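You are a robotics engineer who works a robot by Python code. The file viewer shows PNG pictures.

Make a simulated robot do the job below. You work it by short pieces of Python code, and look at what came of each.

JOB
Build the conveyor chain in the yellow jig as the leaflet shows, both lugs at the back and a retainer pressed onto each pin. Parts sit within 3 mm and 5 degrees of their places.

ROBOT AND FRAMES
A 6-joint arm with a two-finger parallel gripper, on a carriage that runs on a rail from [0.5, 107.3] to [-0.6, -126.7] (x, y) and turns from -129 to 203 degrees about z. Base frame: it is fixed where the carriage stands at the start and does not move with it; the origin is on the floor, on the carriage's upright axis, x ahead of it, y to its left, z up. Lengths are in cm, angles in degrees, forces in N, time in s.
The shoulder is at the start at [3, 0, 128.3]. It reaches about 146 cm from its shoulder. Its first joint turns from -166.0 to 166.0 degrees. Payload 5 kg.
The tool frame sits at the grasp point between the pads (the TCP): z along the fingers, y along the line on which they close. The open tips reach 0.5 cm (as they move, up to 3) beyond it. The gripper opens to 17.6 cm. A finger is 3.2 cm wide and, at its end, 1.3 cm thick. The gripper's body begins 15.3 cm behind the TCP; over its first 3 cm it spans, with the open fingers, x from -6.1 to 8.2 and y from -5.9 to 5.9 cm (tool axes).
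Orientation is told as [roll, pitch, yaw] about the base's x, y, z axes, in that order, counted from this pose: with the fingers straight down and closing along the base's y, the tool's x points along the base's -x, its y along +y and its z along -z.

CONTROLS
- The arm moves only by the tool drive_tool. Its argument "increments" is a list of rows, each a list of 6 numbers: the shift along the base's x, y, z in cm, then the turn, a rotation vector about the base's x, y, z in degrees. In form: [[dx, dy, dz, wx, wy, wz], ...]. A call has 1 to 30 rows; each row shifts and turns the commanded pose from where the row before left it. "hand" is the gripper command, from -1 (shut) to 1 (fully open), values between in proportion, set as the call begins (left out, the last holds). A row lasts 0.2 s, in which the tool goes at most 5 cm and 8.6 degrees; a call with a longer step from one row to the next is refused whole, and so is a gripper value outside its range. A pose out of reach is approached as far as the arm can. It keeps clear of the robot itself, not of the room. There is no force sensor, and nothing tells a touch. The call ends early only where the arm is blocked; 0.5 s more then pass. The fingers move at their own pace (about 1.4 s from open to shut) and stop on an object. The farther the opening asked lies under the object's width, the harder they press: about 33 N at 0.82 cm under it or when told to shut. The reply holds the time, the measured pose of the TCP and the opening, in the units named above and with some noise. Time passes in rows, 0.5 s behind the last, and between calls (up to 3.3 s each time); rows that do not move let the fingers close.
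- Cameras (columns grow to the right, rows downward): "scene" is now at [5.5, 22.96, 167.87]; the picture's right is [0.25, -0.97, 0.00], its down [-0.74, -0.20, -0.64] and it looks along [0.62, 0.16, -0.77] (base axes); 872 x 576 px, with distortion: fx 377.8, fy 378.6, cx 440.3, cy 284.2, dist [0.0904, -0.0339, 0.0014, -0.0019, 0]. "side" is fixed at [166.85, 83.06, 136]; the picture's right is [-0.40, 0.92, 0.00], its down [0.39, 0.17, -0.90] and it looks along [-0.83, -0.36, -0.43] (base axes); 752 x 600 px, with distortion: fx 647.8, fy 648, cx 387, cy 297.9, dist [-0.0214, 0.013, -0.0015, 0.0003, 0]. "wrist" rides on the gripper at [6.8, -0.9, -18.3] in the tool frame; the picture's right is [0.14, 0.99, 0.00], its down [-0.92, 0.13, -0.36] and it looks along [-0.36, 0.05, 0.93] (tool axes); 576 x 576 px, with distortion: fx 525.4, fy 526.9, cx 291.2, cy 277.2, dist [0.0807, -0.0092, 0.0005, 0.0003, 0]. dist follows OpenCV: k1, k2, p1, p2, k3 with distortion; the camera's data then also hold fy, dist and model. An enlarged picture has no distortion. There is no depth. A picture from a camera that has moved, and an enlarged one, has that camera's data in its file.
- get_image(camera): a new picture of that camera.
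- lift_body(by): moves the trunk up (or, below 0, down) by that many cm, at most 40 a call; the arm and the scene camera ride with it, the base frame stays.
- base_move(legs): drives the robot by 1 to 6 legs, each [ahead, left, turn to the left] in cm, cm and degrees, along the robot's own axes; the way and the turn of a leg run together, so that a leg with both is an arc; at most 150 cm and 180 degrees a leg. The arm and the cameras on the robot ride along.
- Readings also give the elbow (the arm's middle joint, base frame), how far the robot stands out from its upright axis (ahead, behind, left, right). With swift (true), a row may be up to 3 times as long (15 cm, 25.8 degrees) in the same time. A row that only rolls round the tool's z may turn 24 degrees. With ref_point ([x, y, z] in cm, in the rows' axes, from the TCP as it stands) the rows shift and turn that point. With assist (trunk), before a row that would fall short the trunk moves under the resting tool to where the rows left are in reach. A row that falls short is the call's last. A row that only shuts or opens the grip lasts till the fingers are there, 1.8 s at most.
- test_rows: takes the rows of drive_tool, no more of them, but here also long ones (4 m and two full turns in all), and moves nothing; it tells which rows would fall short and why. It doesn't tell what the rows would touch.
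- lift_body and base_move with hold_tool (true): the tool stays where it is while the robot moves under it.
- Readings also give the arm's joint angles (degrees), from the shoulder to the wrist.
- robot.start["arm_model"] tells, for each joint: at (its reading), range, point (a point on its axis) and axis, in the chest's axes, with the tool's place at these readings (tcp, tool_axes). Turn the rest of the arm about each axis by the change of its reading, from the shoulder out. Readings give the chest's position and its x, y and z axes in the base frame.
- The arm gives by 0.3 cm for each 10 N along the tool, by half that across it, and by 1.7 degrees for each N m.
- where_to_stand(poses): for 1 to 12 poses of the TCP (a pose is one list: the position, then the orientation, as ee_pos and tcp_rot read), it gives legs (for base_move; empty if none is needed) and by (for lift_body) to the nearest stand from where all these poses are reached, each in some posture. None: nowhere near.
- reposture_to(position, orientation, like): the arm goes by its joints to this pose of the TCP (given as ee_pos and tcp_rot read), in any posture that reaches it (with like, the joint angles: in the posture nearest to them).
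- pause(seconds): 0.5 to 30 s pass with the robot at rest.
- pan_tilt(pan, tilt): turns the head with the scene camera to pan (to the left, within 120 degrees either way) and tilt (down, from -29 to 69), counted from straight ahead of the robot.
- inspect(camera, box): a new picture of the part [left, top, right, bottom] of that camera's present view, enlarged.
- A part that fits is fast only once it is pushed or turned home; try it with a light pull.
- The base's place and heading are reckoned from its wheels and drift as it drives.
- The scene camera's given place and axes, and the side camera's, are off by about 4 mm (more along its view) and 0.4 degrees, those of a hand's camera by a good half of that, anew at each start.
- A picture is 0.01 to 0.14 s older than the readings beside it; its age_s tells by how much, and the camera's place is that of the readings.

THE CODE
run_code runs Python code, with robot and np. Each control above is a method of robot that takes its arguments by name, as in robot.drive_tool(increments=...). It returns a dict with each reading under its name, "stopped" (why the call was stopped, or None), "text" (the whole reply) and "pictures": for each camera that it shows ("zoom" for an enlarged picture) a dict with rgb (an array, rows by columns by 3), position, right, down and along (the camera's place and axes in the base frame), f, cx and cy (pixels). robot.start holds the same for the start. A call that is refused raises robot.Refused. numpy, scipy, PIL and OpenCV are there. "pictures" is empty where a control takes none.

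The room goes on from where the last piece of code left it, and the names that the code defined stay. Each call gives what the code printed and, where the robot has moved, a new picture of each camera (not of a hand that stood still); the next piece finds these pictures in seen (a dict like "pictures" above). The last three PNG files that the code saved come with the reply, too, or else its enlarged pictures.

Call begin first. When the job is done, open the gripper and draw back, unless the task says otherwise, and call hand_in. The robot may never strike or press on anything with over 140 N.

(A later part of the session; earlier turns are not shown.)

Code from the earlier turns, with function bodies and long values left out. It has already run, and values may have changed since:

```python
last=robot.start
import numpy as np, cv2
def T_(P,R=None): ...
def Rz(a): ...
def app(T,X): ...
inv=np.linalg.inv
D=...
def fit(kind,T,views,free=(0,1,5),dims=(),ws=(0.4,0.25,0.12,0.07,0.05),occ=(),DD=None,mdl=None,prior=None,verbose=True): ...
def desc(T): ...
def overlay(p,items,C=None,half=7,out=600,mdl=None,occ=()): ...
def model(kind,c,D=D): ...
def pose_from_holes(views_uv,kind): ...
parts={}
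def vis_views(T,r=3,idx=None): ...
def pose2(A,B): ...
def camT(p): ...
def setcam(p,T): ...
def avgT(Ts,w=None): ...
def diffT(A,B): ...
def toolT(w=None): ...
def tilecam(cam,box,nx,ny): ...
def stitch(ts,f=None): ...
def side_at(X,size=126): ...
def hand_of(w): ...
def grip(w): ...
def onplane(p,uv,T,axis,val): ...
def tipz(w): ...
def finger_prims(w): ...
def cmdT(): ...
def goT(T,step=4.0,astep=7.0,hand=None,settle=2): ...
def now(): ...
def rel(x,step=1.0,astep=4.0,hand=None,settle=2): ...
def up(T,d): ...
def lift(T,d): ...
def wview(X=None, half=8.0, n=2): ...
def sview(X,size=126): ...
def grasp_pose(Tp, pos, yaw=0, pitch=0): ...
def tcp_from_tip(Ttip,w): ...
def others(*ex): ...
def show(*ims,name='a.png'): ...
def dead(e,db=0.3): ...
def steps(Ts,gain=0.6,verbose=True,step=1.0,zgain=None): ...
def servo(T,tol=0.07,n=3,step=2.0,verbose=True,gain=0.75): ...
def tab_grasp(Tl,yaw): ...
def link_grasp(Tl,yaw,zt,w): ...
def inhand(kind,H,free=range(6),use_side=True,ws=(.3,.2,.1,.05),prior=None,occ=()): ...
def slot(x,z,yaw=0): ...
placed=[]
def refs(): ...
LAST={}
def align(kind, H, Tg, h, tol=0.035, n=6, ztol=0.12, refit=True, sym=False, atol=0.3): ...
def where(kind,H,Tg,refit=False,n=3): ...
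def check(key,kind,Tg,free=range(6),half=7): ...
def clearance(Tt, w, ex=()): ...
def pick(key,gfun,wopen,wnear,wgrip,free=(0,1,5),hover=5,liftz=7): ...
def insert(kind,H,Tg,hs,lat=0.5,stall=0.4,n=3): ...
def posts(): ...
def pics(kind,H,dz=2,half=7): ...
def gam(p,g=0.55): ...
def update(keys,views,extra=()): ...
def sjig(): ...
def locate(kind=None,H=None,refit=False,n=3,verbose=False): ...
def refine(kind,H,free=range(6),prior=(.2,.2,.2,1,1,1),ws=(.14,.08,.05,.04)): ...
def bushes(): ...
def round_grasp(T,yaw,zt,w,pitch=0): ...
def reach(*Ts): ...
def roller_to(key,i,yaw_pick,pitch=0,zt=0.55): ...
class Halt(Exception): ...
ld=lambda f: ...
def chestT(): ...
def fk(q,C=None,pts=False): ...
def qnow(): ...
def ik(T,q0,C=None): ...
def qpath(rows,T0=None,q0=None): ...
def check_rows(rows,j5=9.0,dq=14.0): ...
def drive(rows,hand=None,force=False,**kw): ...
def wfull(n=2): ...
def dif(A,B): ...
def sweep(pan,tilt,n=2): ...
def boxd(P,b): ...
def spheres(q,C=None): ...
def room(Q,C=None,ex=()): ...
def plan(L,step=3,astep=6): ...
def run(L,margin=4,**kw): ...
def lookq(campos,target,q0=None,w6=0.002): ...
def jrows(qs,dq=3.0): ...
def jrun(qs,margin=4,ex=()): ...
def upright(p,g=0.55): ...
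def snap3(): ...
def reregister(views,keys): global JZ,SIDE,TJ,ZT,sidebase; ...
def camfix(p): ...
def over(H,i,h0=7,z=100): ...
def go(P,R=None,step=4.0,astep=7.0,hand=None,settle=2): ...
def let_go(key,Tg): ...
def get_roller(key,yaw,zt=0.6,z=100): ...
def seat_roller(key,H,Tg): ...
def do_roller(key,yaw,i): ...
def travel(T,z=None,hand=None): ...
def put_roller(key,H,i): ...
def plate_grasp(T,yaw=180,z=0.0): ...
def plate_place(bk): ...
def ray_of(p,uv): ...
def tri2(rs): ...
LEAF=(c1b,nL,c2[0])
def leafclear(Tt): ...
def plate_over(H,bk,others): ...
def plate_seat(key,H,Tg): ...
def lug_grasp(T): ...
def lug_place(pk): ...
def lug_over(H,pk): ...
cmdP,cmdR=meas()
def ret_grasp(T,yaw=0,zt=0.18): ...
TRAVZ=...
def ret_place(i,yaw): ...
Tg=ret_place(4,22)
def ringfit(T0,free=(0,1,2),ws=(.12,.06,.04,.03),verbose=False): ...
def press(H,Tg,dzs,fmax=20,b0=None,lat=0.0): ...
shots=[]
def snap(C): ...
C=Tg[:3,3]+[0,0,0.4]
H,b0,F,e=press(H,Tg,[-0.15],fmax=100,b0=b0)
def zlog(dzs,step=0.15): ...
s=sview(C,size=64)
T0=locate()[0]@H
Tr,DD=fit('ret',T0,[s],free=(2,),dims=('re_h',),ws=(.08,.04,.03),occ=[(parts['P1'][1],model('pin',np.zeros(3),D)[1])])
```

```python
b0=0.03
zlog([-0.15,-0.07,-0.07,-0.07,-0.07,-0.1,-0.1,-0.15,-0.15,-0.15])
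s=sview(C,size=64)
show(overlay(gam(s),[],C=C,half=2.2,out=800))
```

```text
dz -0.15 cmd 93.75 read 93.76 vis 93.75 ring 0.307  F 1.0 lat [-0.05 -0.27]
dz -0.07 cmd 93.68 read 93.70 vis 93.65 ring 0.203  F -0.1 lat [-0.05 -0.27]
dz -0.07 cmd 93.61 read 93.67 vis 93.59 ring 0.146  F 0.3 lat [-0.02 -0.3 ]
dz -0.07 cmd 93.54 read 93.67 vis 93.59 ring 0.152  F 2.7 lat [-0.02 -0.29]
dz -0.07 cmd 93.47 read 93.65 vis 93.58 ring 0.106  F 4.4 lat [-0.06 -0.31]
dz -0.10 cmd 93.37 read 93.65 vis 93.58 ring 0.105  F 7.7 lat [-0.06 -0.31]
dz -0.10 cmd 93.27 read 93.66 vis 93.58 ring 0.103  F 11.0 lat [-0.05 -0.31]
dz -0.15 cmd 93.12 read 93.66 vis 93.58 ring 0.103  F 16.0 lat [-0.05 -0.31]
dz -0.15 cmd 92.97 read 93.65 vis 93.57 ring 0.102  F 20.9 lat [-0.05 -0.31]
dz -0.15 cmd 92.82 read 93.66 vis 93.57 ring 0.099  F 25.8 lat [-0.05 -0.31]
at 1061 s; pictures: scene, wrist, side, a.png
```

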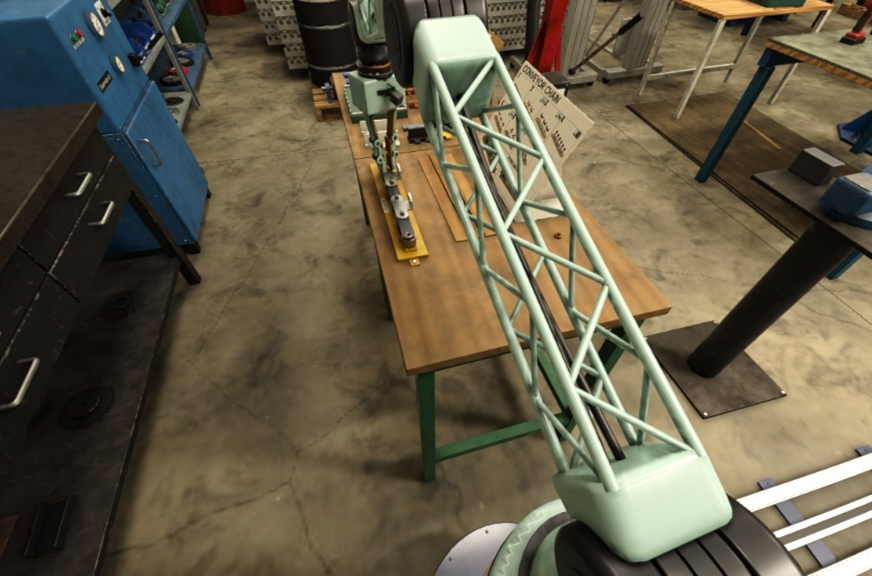

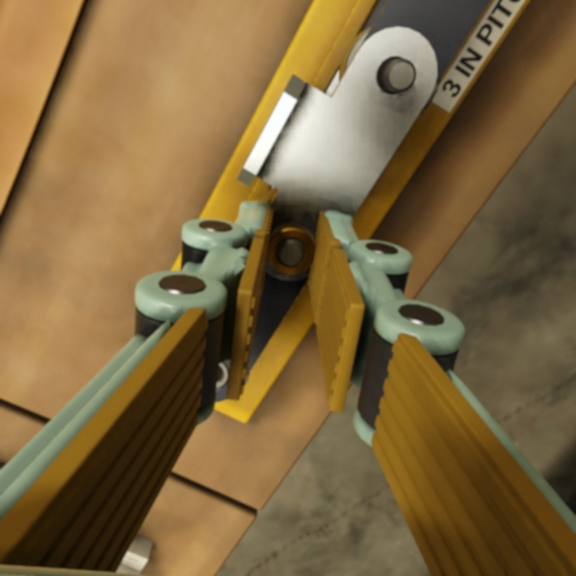

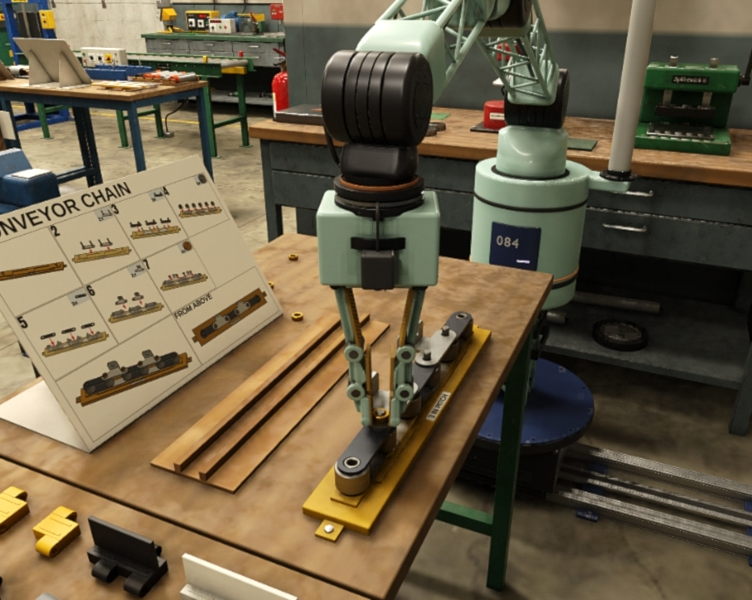

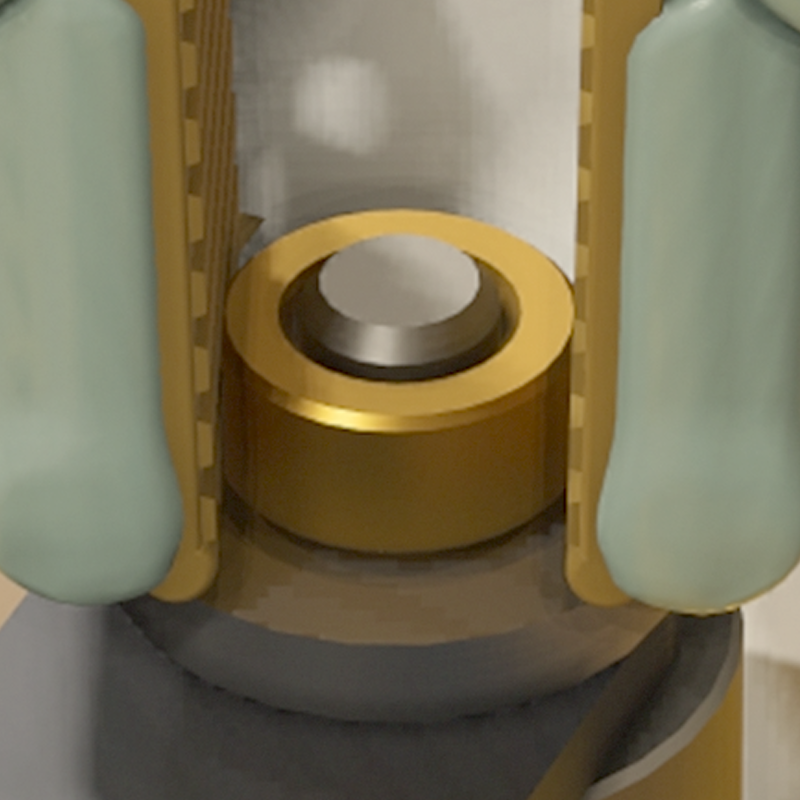

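```python
zlog([0.5,0.28,0.08,0.08])
shots=[snap(C)]
zlog([-0.4,-0.4])
zlog([0.55])
grip(2.5); grip(3.2); rel([0,0,5],step=1.0)
Tt,T=ringfit(lift(Tg,0.1),free=range(5),verbose=True); print(diffT(T,Tg))
s=LAST['s']; w=LAST['w']
show(shots[0],overlay(gam(s),[],C=C,half=2.2,out=600),overlay(gam(s),[('ret',T),parts['L1']],C=C,half=2.2,out=600))
```

```text
dz 0.50 cmd 93.32 read 93.65 vis 93.57 ring 0.103  F 9.3 lat [-0.06 -0.31]
dz 0.28 cmd 93.60 read 93.62 vis 93.58 ring 0.108  F 0.1 lat [-0.06 -0.31]
dz 0.08 cmd 93.68 read 93.62 vis 93.58 ring 0.109  F -2.5 lat [-0.06 -0.31]
dz 0.08 cmd 93.76 read 93.62 vis 93.58 ring 0.109  F -5.2 lat [-0.06 -0.31]
dz -0.40 cmd 93.36 read 93.64 vis 93.58 ring 0.106  F 8.1 lat [-0.05 -0.31]
dz -0.40 cmd 92.96 read 93.66 vis 93.58 ring 0.104  F 21.4 lat [-0.05 -0.3 ]
dz 0.55 cmd 93.51 read 93.67 vis 93.59 ring 0.110  F 3.4 lat [-0.04 -0.3 ]
ret [109.73 57.26 90.62 | -0.4 -0.3 22.0] n [117, 120] med 0.009 {}
[ 0.01 -0.01  0.12 -0.3  -0.39 -0.  ]
at 1071 s; pictures: scene, wrist, side, a.png
```

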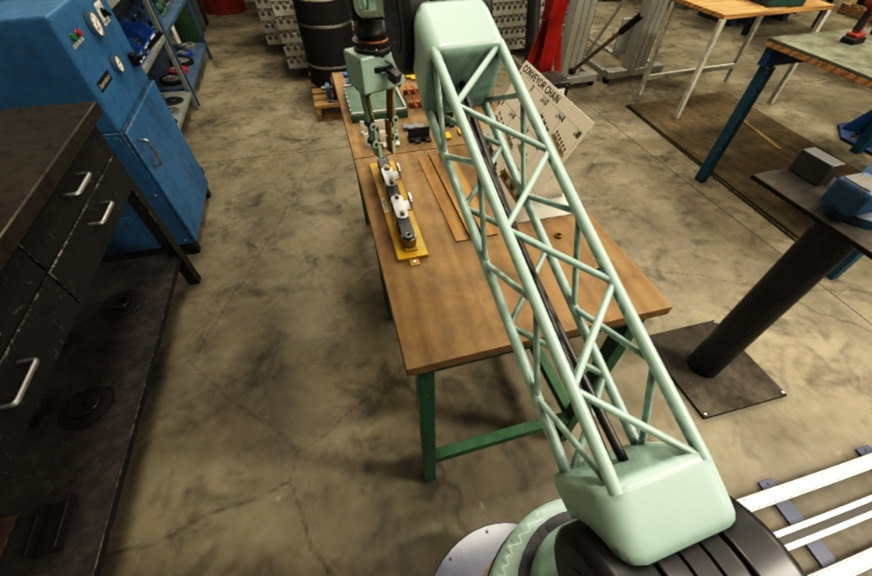

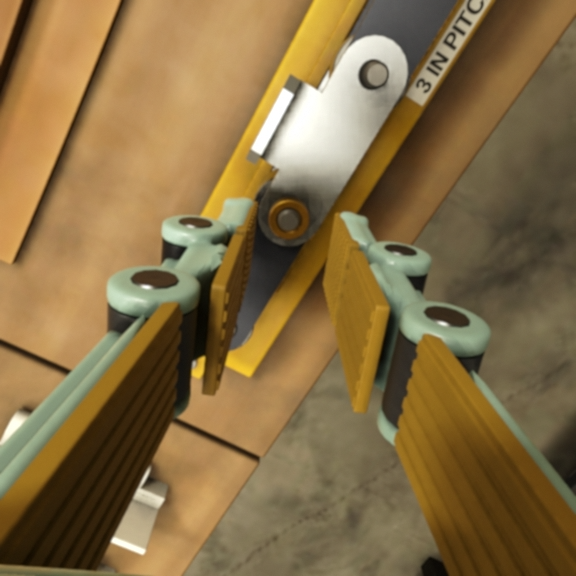

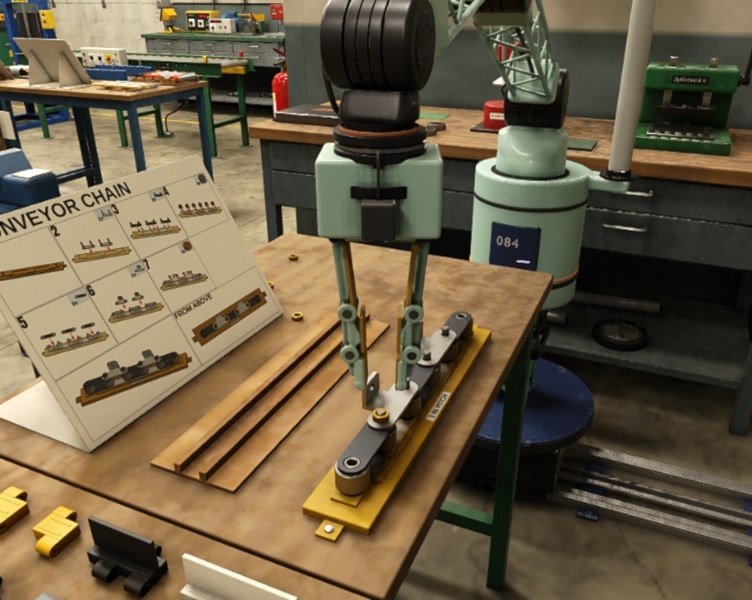

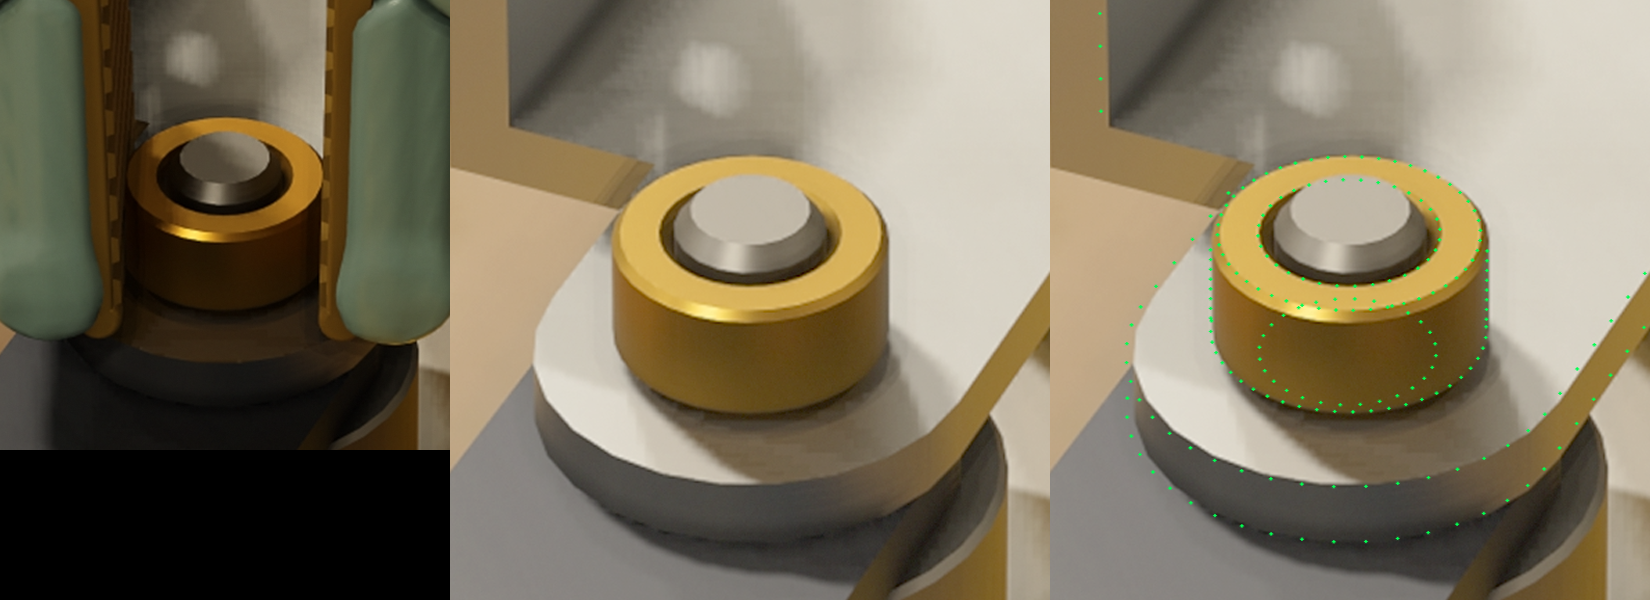

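```python
parts['T1']=['ret',T_(T[:3,3])]; placed.append('T1')
def ret_pick(key,off=0.0,yaw=0,via=None):
    global TRAVZ
    gf=lambda T: tcp_from_tip(grasp_pose(T_(T[:3,3],Rz(yaw)),[off,0,0.2]),2.0)
    G=gf(parts[key][1])
    go([cmdP[0],cmdP[1],101],step=2.5,settle=0); go([70,42,101],[0,0,yaw],hand=hand_of(3.4),settle=0)
    travel(up(G,4),z=101); servo(up(G,4),n=1)
    w=wview(parts[key][1][:3,3]+[0,0,0.5],half=3); parts[key][1]=fit('ret',parts[key][1],[w],free=(0,1),ws=(.25,.12,.06,.05))
    TRAVZ=90
    try: H=pick(key,gf,3.4,2.4,0.6,free=(0,1),hover=3,liftz=10)
    finally: TRAVZ=101
    assert abs(last['grip_width']-2.0)<0.12
    H=T_(H[:3,3],inv(ret_grasp(np.eye(4)))[:3,:3]); H[1,3]=0.04
    return H
def ret_over(H,i,yaw):
    pk,lk=('P1','L1') if i>2 else ('P2','L2')
    Tg=ret_place(i,yaw); Gt=Tg@inv(H)
    print('tab clearance',[clearance(lift(Gt,h),w_,[k for k in parts if k!=lk])[0] for h in(0.9,) for w_ in(2.0,3.2)])
    go([70,44,101],[0,0,0],step=3,settle=0); travel(lift(Gt,5),z=101); servo(lift(Gt,5),n=1)
    assert abs(last['grip_width']-2.0)<0.12
    Tt,_=locate('ret',H); oc=[(Tt@H,model('ret',np.zeros(3),D)[1])]
    update([pk,lk],[LAST['w'],sview(parts[pk][1][:3,3]+[0,0,4],size=130)],extra=oc)
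    H=refine('ret',H,free=range(3),ws=(.12,.06,.04,.03))
    Tg=ret_place(i,yaw); Gt=Tg@inv(H)
    return H,Tg
H=ret_pick('T2',off=-0.6); print(desc(H))
H,Tg=ret_over(H,3,0)
show(*pics('ret',H,dz=0,half=3))
```

```text
servo 1 err [ 0.01  0.16  0.03 -0.01  0.09  0.27] bias [ 0.15 -0.27  0.02  0.01 -0.12 -0.33]
ret [58.55 14.44 84.92 | 0.0 0.0 -0.1] n [120] med 0.005 {}
tool [0. 0. 0.] clear [(9.0, 'B1'), (9.0, 'B2'), (9.0, 'B3')]
servo 1 err [-0.06 -0.03  0.04 -0.01  0.16  0.32] bias [ 0.24 -0.27  0.06  0.01 -0.16 -0.43]
ret [58.49 14.41 84.92 | 0.0 0.0 -0.1] n [119] med 0.011 {}
servo 2 err [-0.03 -0.01 -0.05 -0.05  0.12 -0.21] bias [ 0.3  -0.31  0.07  0.05 -0.12  0.08]
width 1.96 [ 0.06  0.01 -0.06 -0.03  0.07  0.31]
[-0.55 0.04 3.03 | 180.0 0.0 180.0]
tab clearance [(0.72, 'L1'), (0.72, 'L1')]
servo 1 err [ 0.02  0.15 -0.14  0.25  0.12  0.21] bias [ 0.16 -0.2   0.17 -0.37 -0.12 -0.27]
   P1 [7.60 -0.04 0.12 | -0.0 0.1 -0.1] moved [-0.04 -0.   -0.2 ]
   L1 [7.64 -0.02 4.04 | 0.2 0.0 -179.6] moved [-0.04  0.03  0.18]
ret [102.24 57.46 95.47 | 0.2 0.1 0.2] n [98, 83] med 0.007 {}
in hand [-0.55 0.04 3.03 | 180.0 0.0 180.0] -> [-0.65 0.04 3.00 | 180.0 0.0 180.0] 1.96 vis-read [ 0.04 -0.01  0.06]
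at 1099 s; pictures: scene, wrist, side, a.png
```

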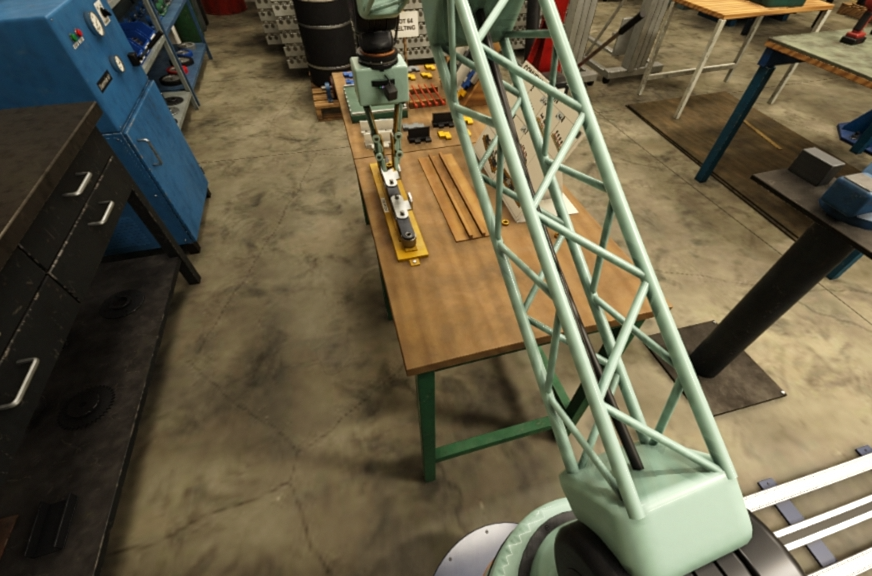

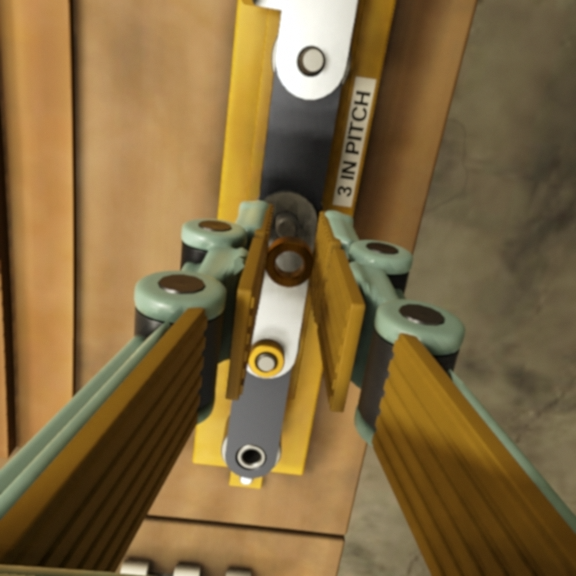

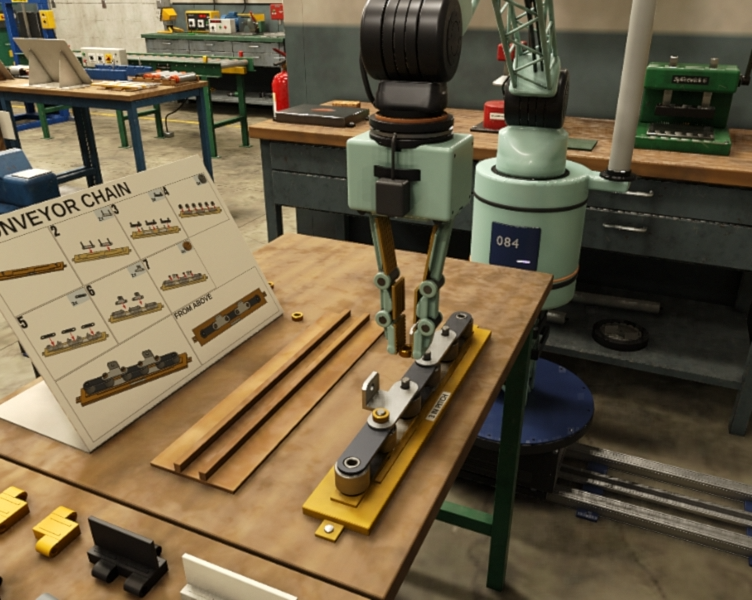

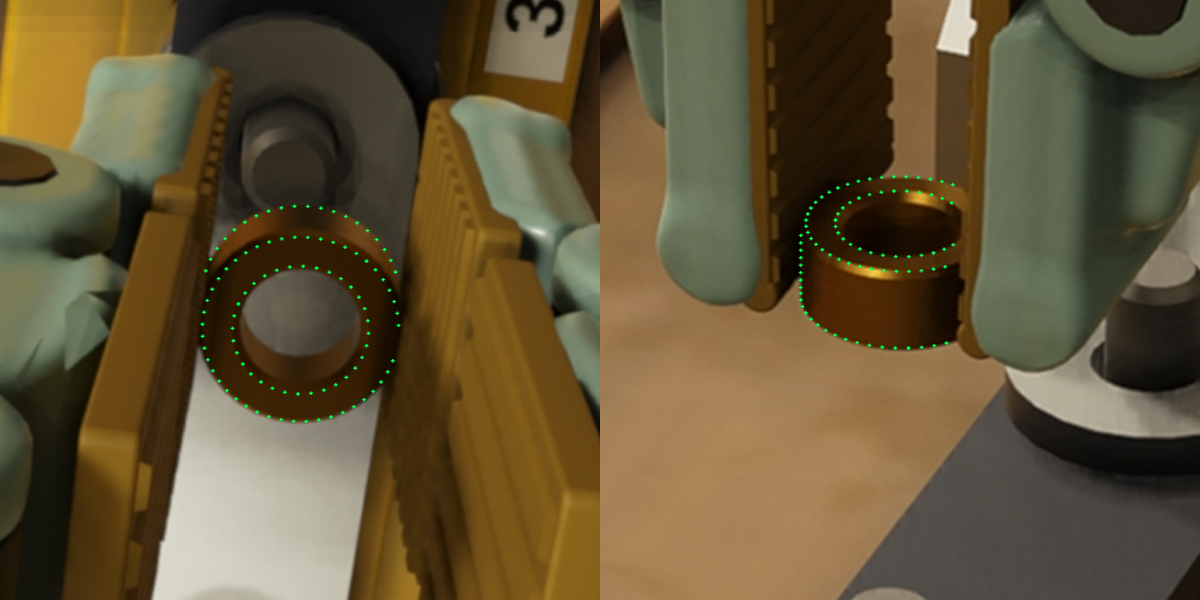

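```python
def zstate(H,Tg,b0,pk):
    Tt,_=locate(); T0=Tt@H; hz=T0[2,3]-Tg[2,3]; lat=T0[:2,3]-Tg[:2,3]; T0[:2,3]=Tg[:2,3]
    s=sview(Tg[:3,3]+[0,0,0.4],size=64); s['occ']=LAST['w']['occ']
    T=fit('ret',T0,[s],free=(2,),ws=(.15,.06,.03),occ=[(parts[pk][1],model('pin',np.zeros(3),D)[1])],verbose=False)
    F=(b0-(cmdP[2]-Tt[2,3]))/0.03
    print('  cmd %.2f by tool %.3f ring %.3f F %.1f'%(cmdP[2],hz,T[2,3]-Tg[2,3],F),'lat',lat)
    return hz,T[2,3]-Tg[2,3],F
def ret_press(H,Tg,pk):
    Gt=Tg@inv(H)
    steps([lift(Gt,d) for d in(2.6,1.7)],verbose=False)
    H=align('ret',H,Tg,1.5,tol=0.04,n=8,refit=False,sym=True,ztol=0.12)
    Tt,_=locate('ret',H); e=diffT(Tt@H,Tg); assert np.abs(e[:2]).max()<0.09
    b0=cmdP[2]-Tt[2,3]; hz=e[2]
    for h in(1.05,0.7,0.3):
        rel([0,0,h-hz],step=0.15); hz,hr,F=zstate(H,Tg,b0,pk)
        if F>9: raise Halt('stall on the pin')
    b0=b0-F*0.03                       # free sliding here: take it as zero force
    rel([0,0,-0.45],step=0.15); hz,hr,F=zstate(H,Tg,b0,pk)
    for Fw in(18,27):
        rel([0,0,-(Fw-F)*0.03],step=0.15); hz,hr,F=zstate(H,Tg,b0,pk)
    home=hr
    rel([0,0,F*0.03],step=0.2); hz0,hr0,F=zstate(H,Tg,b0,pk)
    rel([0,0,(F+5)*0.03],step=0.08); hz,hr,F=zstate(H,Tg,b0,pk)
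    held=abs(hz-hz0)<0.06 and F<-3; print('home',round(home,3),'held',held)
    rel([0,0,-(22-F)*0.03],step=0.2); hz,hr,F=zstate(H,Tg,b0,pk)
    rel([0,0,(F-3)*0.03],step=0.2)
    return held,home
def ret_free(key,Tg):
    grip(2.5); grip(3.2); rel([0,0,5],step=1.0)
    Tt,T=ringfit(lift(Tg,0.1),free=range(5),verbose=True); print(diffT(T,Tg))
    parts[key]=['ret',T_(T[:3,3])]
    if key not in placed: placed.append(key)
    C=Tg[:3,3]+[0,0,0.4]
    return overlay(gam(LAST['s']),[],C=C,half=2.2,out=600),overlay(LAST['w'],[('ret',T)],C=C,half=3,out=600)
held,home=ret_press(H,Tg,'P1')
if held: show(*ret_free('T2',Tg))
else: show(*pics('ret',H,dz=0,half=3))
```

```text
align 0 err [ 0.15  0.04  0.33  0.27  0.07 -0.  ] vis-read [ 0.09 -0.01 -0.08]
  align 1 err [-0.1   0.05 -0.03  0.27  0.09 -0.  ] vis-read [0.02 0.07 0.08]
  align 2 err [ 0.01  0.03 -0.02  0.26  0.11 -0.  ] vis-read [-0.01  0.08 -0.05]
  cmd 94.55 by tool 1.054 ring 1.017 F 0.1 lat [-0.01  0.03]
  cmd 94.20 by tool 0.666 ring 0.609 F -1.0 lat [0.02 0.02]
  cmd 93.83 by tool 0.307 ring 0.306 F -0.8 lat [-0.04  0.02]
  cmd 93.38 by tool 0.114 ring 0.096 F 8.5 lat [0. 0.]
  cmd 93.10 by tool 0.116 ring 0.093 F 18.0 lat [0. 0.]
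  cmd 92.83 by tool 0.115 ring 0.090 F 27.0 lat [0.01 0.01]
  cmd 93.64 by tool 0.112 ring 0.101 F 0.0 lat [0. 0.]
  cmd 93.79 by tool 0.111 ring 0.102 F -5.1 lat [0. 0.]
home 0.09 held True
  cmd 92.98 by tool 0.094 ring 0.096 F 21.4 lat [ 0.   -0.01]
ret [102.07 57.31 90.61 | -0.0 -0.1 0.0] n [118, 118] med 0.005 {}
[ 0.01 -0.01  0.1  -0.02 -0.07  0.  ]
at 1117 s; pictures: scene, wrist, side, a.png
```

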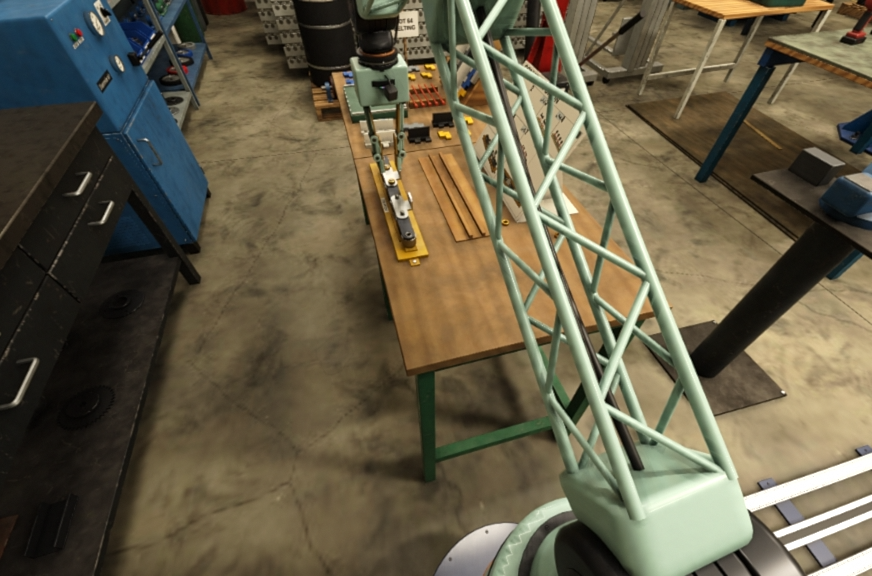

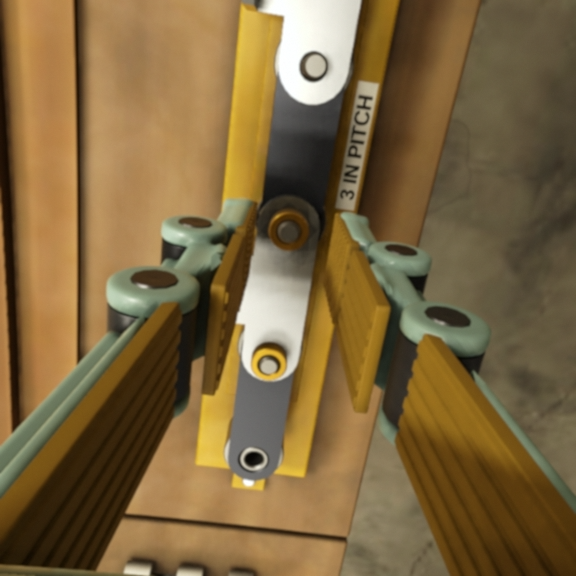

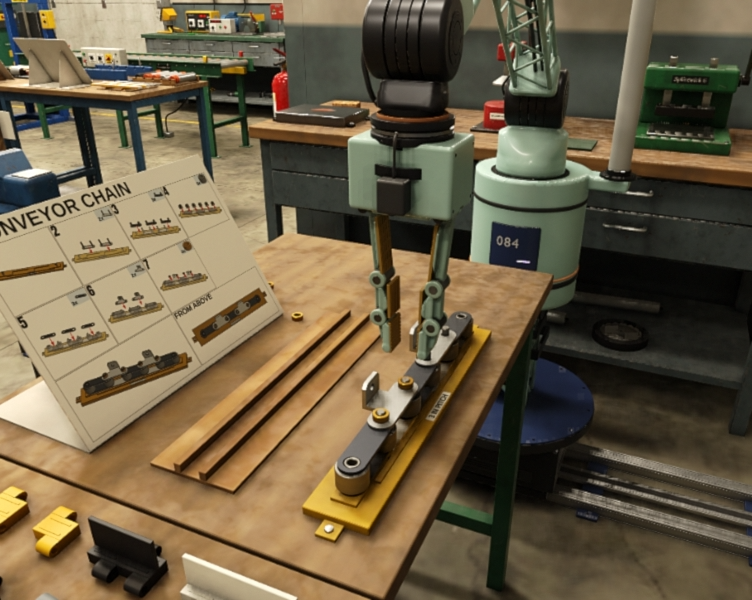

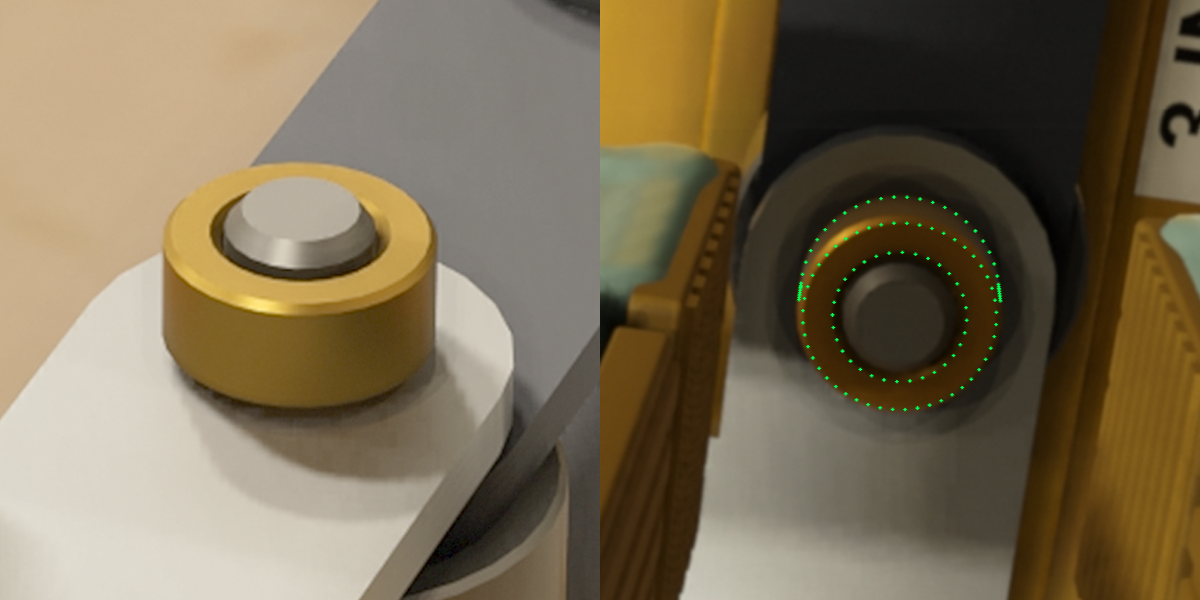

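```python
H=ret_pick('T3',off=-0.6); print(desc(H))
H,Tg=ret_over(H,1,0)
show(*pics('ret',H,dz=0,half=3))
```

```text
servo 1 err [-0.12  0.08 -0.05  0.09  0.24  0.11] bias [ 0.24 -0.25  0.08 -0.09 -0.29 -0.11]
ret [72.86 17.65 84.91 | 0.0 0.0 -0.1] n [119] med 0.006 {}
tool [0. 0. 0.] clear [(9.0, 'B1'), (9.0, 'B2'), (9.0, 'B3')]
servo 1 err [-0.11  0.03  0.03  0.11  0.18  0.07] bias [ 0.17 -0.22 -0.04 -0.11 -0.25 -0.07]
ret [72.93 17.65 84.91 | 0.0 0.0 -0.1] n [118] med 0.012 {}
servo 1 err [ 0.01 -0.04 -0.03  0.04  0.2   0.1 ] bias [ 0.14 -0.2  -0.02 -0.04 -0.41 -0.1 ]
width 1.98 [ 0.01 -0.04 -0.03  0.04  0.2   0.1 ]
[-0.61 0.04 3.06 | 180.0 0.0 180.0]
tab clearance [(0.74, 'L2'), (0.73, 'L2')]
servo 1 err [ 0.02  0.11 -0.06  0.12  0.23  0.17] bias [ 0.19 -0.07 -0.08 -0.13 -0.23 -0.17]
   P2 [-7.64 0.02 0.13 | -0.0 -0.0 -0.1] moved [-0.   -0.    0.03]
   L2 [-7.60 -0.00 4.04 | 0.2 -0.0 179.9] moved [ 0.01 -0.    0.  ]
ret [86.83 57.59 95.53 | 0.1 0.2 0.1] n [107, 87] med 0.008 {}
in hand [-0.61 0.04 3.06 | 180.0 0.0 180.0] -> [-0.63 0.04 3.02 | -180.0 0.0 -180.0] 1.98 vis-read [-0.01 -0.    0.04]
at 1140 s; pictures: scene, wrist, side, a.png
```

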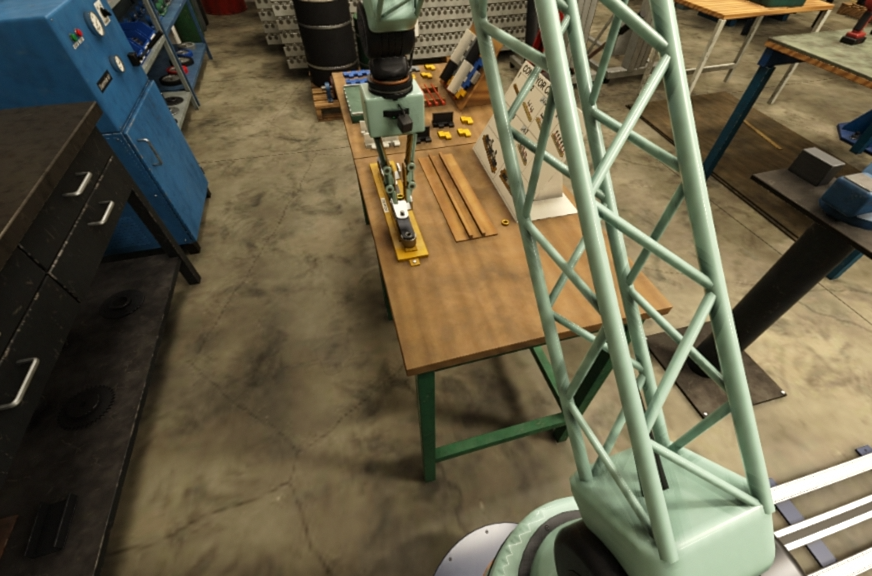

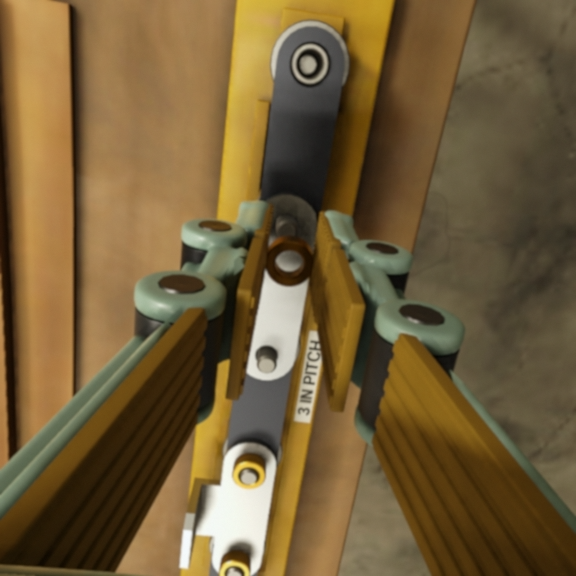

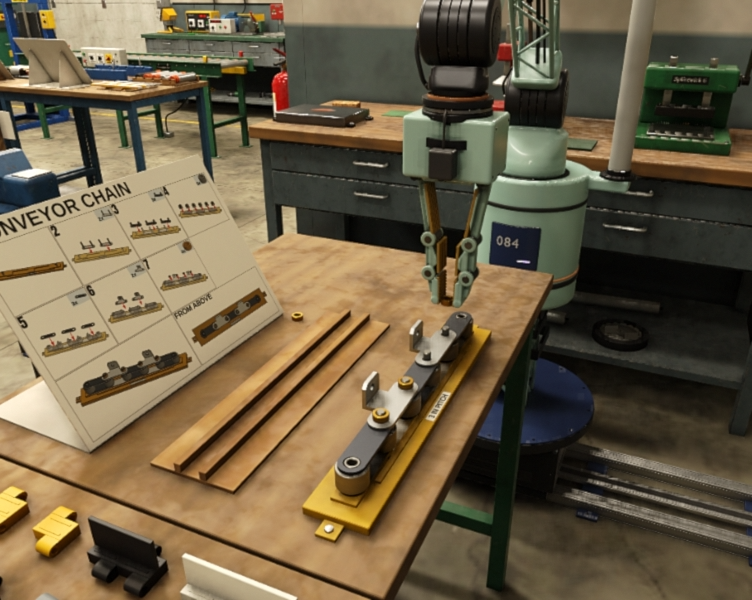

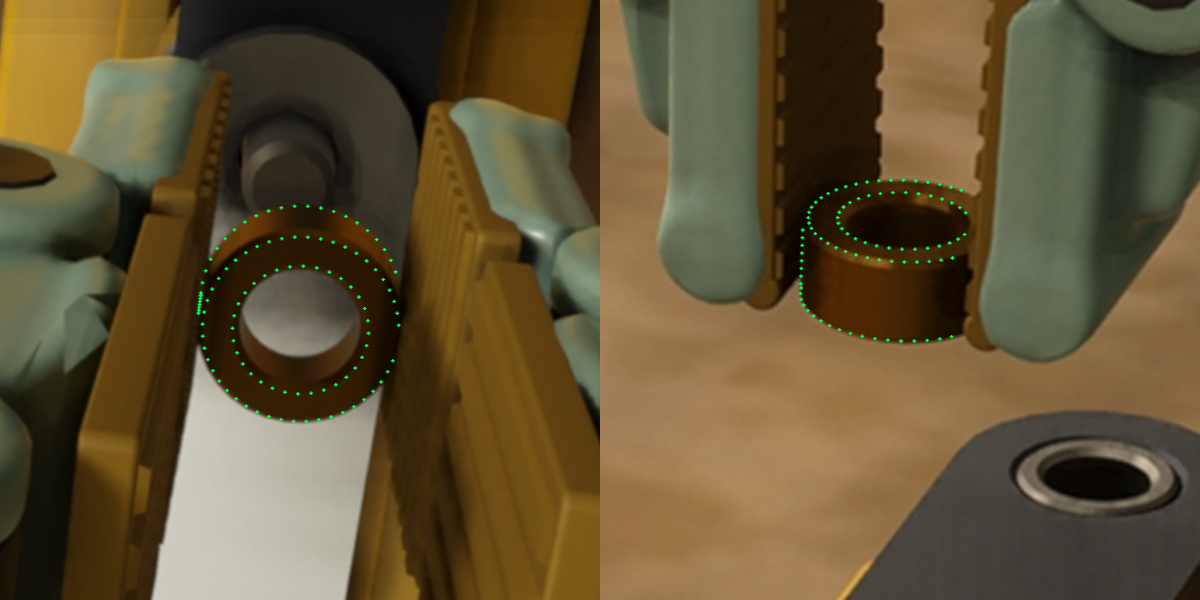

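```python
held,home=ret_press(H,Tg,'P2')
if held: show(*ret_free('T3',Tg))
else: show(*pics('ret',H,dz=0,half=3))
for yaw in(-90,-60):
    G=ret_grasp(parts['T4'][1],yaw)
    X=np.vstack([app(G,np.stack(np.meshgrid(*[np.linspace(lo[i],hi[i],4) for i in range(3)]),-1).reshape(-1,3)) for _,lo,hi in finger_prims(3.4)])
    print(yaw,'fingers to leaflet plane',((X-LEAF[0])@LEAF[1]).min().round(2),'y range',X[X[:,2]<87][:,1].min(),X[X[:,2]<87][:,1].max(),'body',leafclear(G))
```

```text
align 0 err [-0.01  0.02  0.07  0.13  0.27 -0.  ] vis-read [0.07 0.02 0.09]
  cmd 94.58 by tool 1.044 ring 1.020 F -0.2 lat [0.02 0.09]
  cmd 94.24 by tool 0.748 ring 0.720 F 1.4 lat [0.01 0.05]
  cmd 93.79 by tool 0.370 ring 0.329 F 3.7 lat [0.02 0.09]
  cmd 93.34 by tool 0.122 ring 0.097 F 6.7 lat [-0.01  0.04]
  cmd 93.00 by tool 0.090 ring 0.096 F 16.9 lat [0.01 0.05]
  cmd 92.70 by tool 0.007 ring 0.008 F 24.2 lat [0.   0.05]
  cmd 93.42 by tool 0.005 ring 0.009 F 0.0 lat [0.01 0.05]
  cmd 93.57 by tool 0.017 ring 0.021 F -4.5 lat [0.01 0.05]
home 0.008 held True
  cmd 92.78 by tool -0.021 ring 0.001 F 20.6 lat [0.04 0.05]
ret [86.82 57.50 90.61 | -0.1 -0.1 0.0] n [117, 113] med 0.005 {}
[ 0.    0.04  0.1  -0.12 -0.06 -0.  ]
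-90 fingers to leaflet plane 0.86 y range 27.60568222210737 30.965682222107368 body [0.4 1.1 3.9]
-60 fingers to leaflet plane -0.2 y range 26.30575954374951 32.26560490046523 body [-1.8  1.1  2.1]
at 1157 s; pictures: scene, wrist, side, a.png
```

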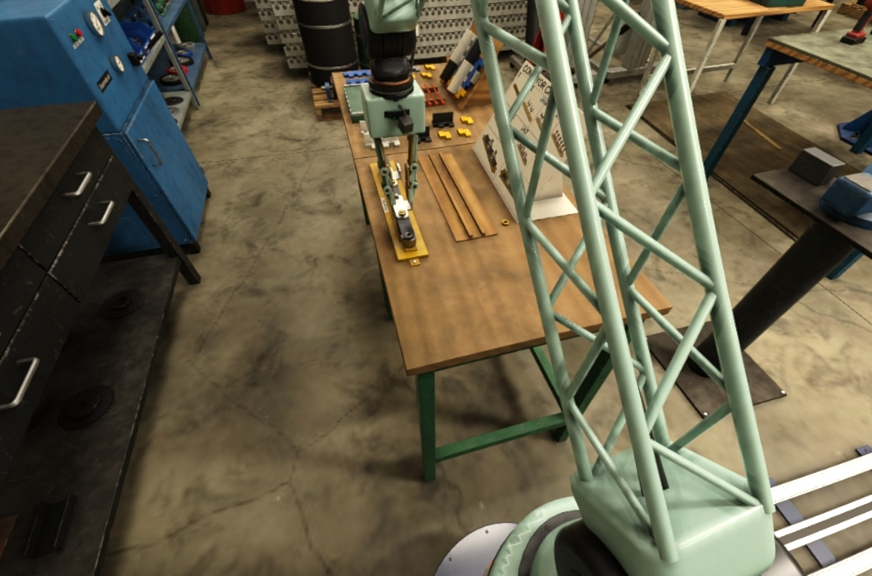

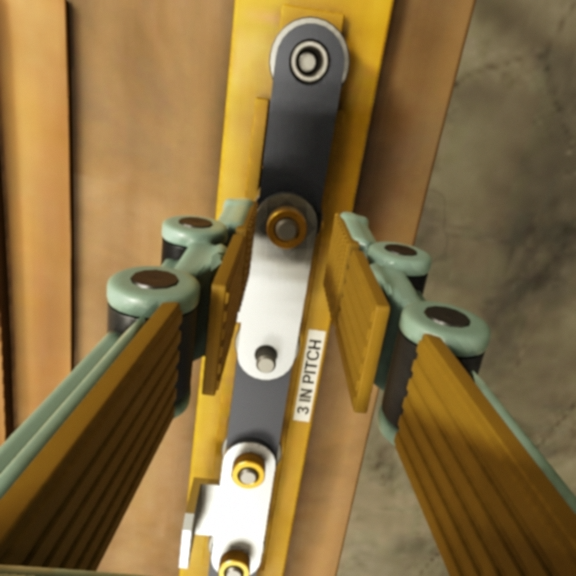

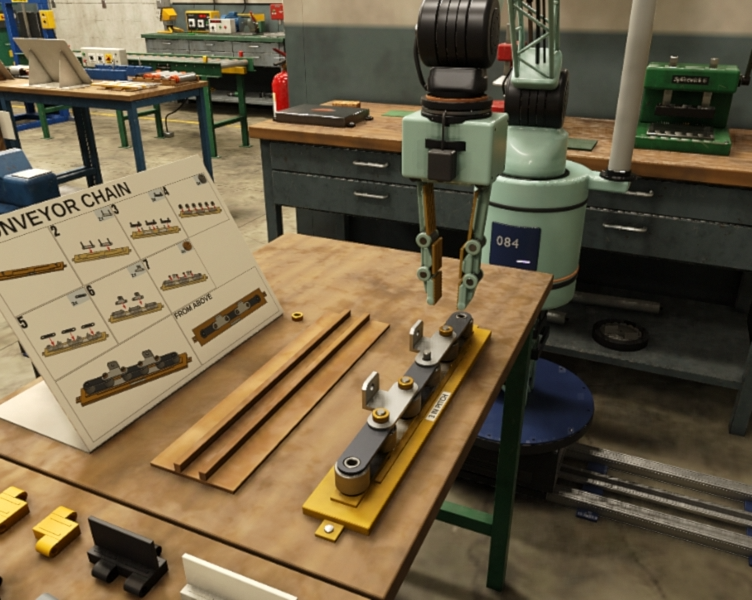

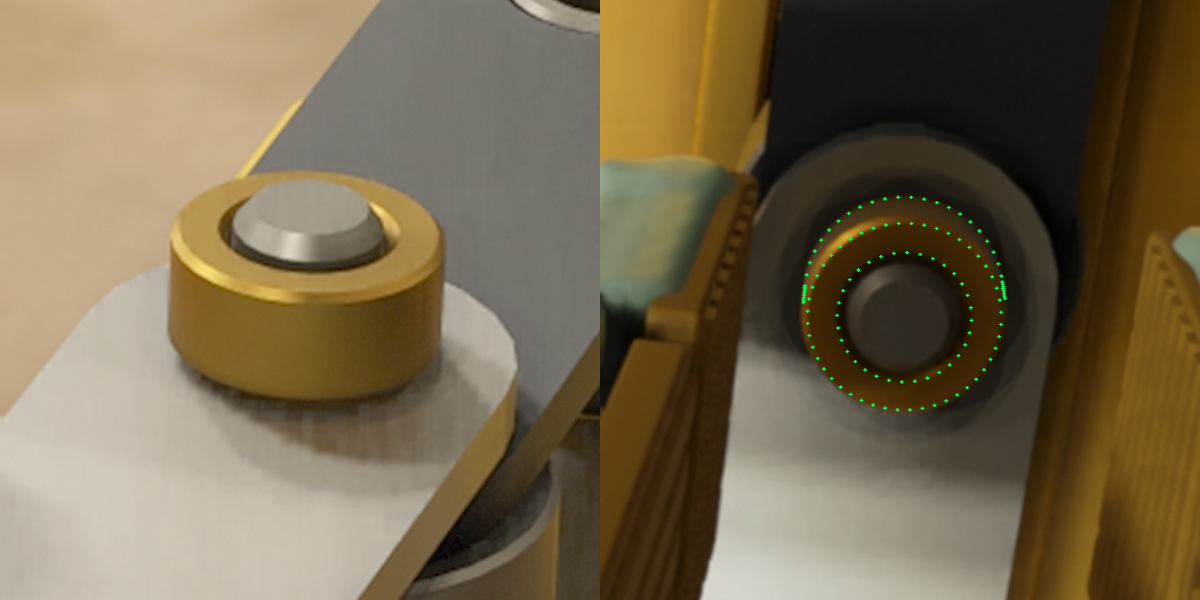

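```python
def ringz(Tr,pk):
    s=sview(Tr[:3,3]+[0,0,0.4],size=64); s['occ']=[(now(),finger_prims(last['grip_width']))]
    T=fit('ret',Tr,[s],free=(2,),ws=(.06,.04,.03),occ=[(parts[pk][1],model('pin',np.zeros(3),D)[1])],verbose=False)
    return T[2,3]-Tr[2,3],overlay(gam(s),[],C=Tr[:3,3]+[0,0,0.4],half=1.8,out=360)
def retest(key,pk,yaw,off):
    Tr=T_(parts[key][1][:3,3],Rz(yaw)); Hh=T_([off,0.04,3.08],inv(ret_grasp(np.eye(4)))[:3,:3]); G=Tr@inv(Hh)
    steps([lift(G,d) for d in(2,0.6)],verbose=False)
    for i in range(6):
        Tt,_=locate(); e=diffT(G,Tt); et=Tt[:3,:3].T@e[:3]; print('  err',et)
        if abs(et[1])<0.03 and abs(et[0])<0.15 and abs(et[2])<0.06: break
        rel(e[:3]*[0.85,0.85,1],step=0.3)
    Tt,_=locate(); b0=cmdP[2]-Tt[2,3]; z0=Tt[2,3]
    grip(2.4); grip(0.6); shots=[]
    def st(tag):
        Tt,_=locate(); dz,im=ringz(Tr,pk); F=(b0-(cmdP[2]-Tt[2,3]))/0.03; shots.append(im)
        print('  %s tool %.3f ring %.3f F %.1f w %.2f'%(tag,Tt[2,3]-z0,dz,F,last['grip_width'])); return Tt[2,3]-z0,F
    t,F=st('gripped')
    rel([0,0,-(25-F)*0.03],step=0.15); t,F=st('pressed')
    rel([0,0,F*0.03],step=0.2); t0,F=st('neutral')
    rel([0,0,(F+6)*0.03],step=0.07); t,F=st('pulled')
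    held=abs(t-t0)<0.05 and F<-4.5
    rel([0,0,-(20-F)*0.03],step=0.2); t,F=st('pressed')
    rel([0,0,(F-3)*0.03],step=0.2)
    print('held',held); return held,shots
held,shots=retest('T3','P2',0,-0.6)
show(*shots)
if held: show(*ret_free('T3',Tg),name='b.png')
```

```text
err [ 0.06 -0.14  0.69]
  err [-0.09 -0.01 -0.03]
  gripped tool -0.004 ring -0.002 F -0.1 w 1.98
  pressed tool -0.009 ring -0.008 F 24.8 w 1.98
  neutral tool -0.041 ring -0.004 F -1.1 w 1.98
  pulled tool -0.059 ring -0.003 F -6.6 w 1.98
  pressed tool -0.041 ring -0.008 F 20.6 w 1.98
held True
ret [86.83 57.50 90.61 | -0.2 -0.1 0.0] n [117, 113] med 0.005 {}
[ 0.01  0.04  0.1  -0.18 -0.11 -0.  ]
at 1172 s; pictures: scene, wrist, side, a.png, b.png
```

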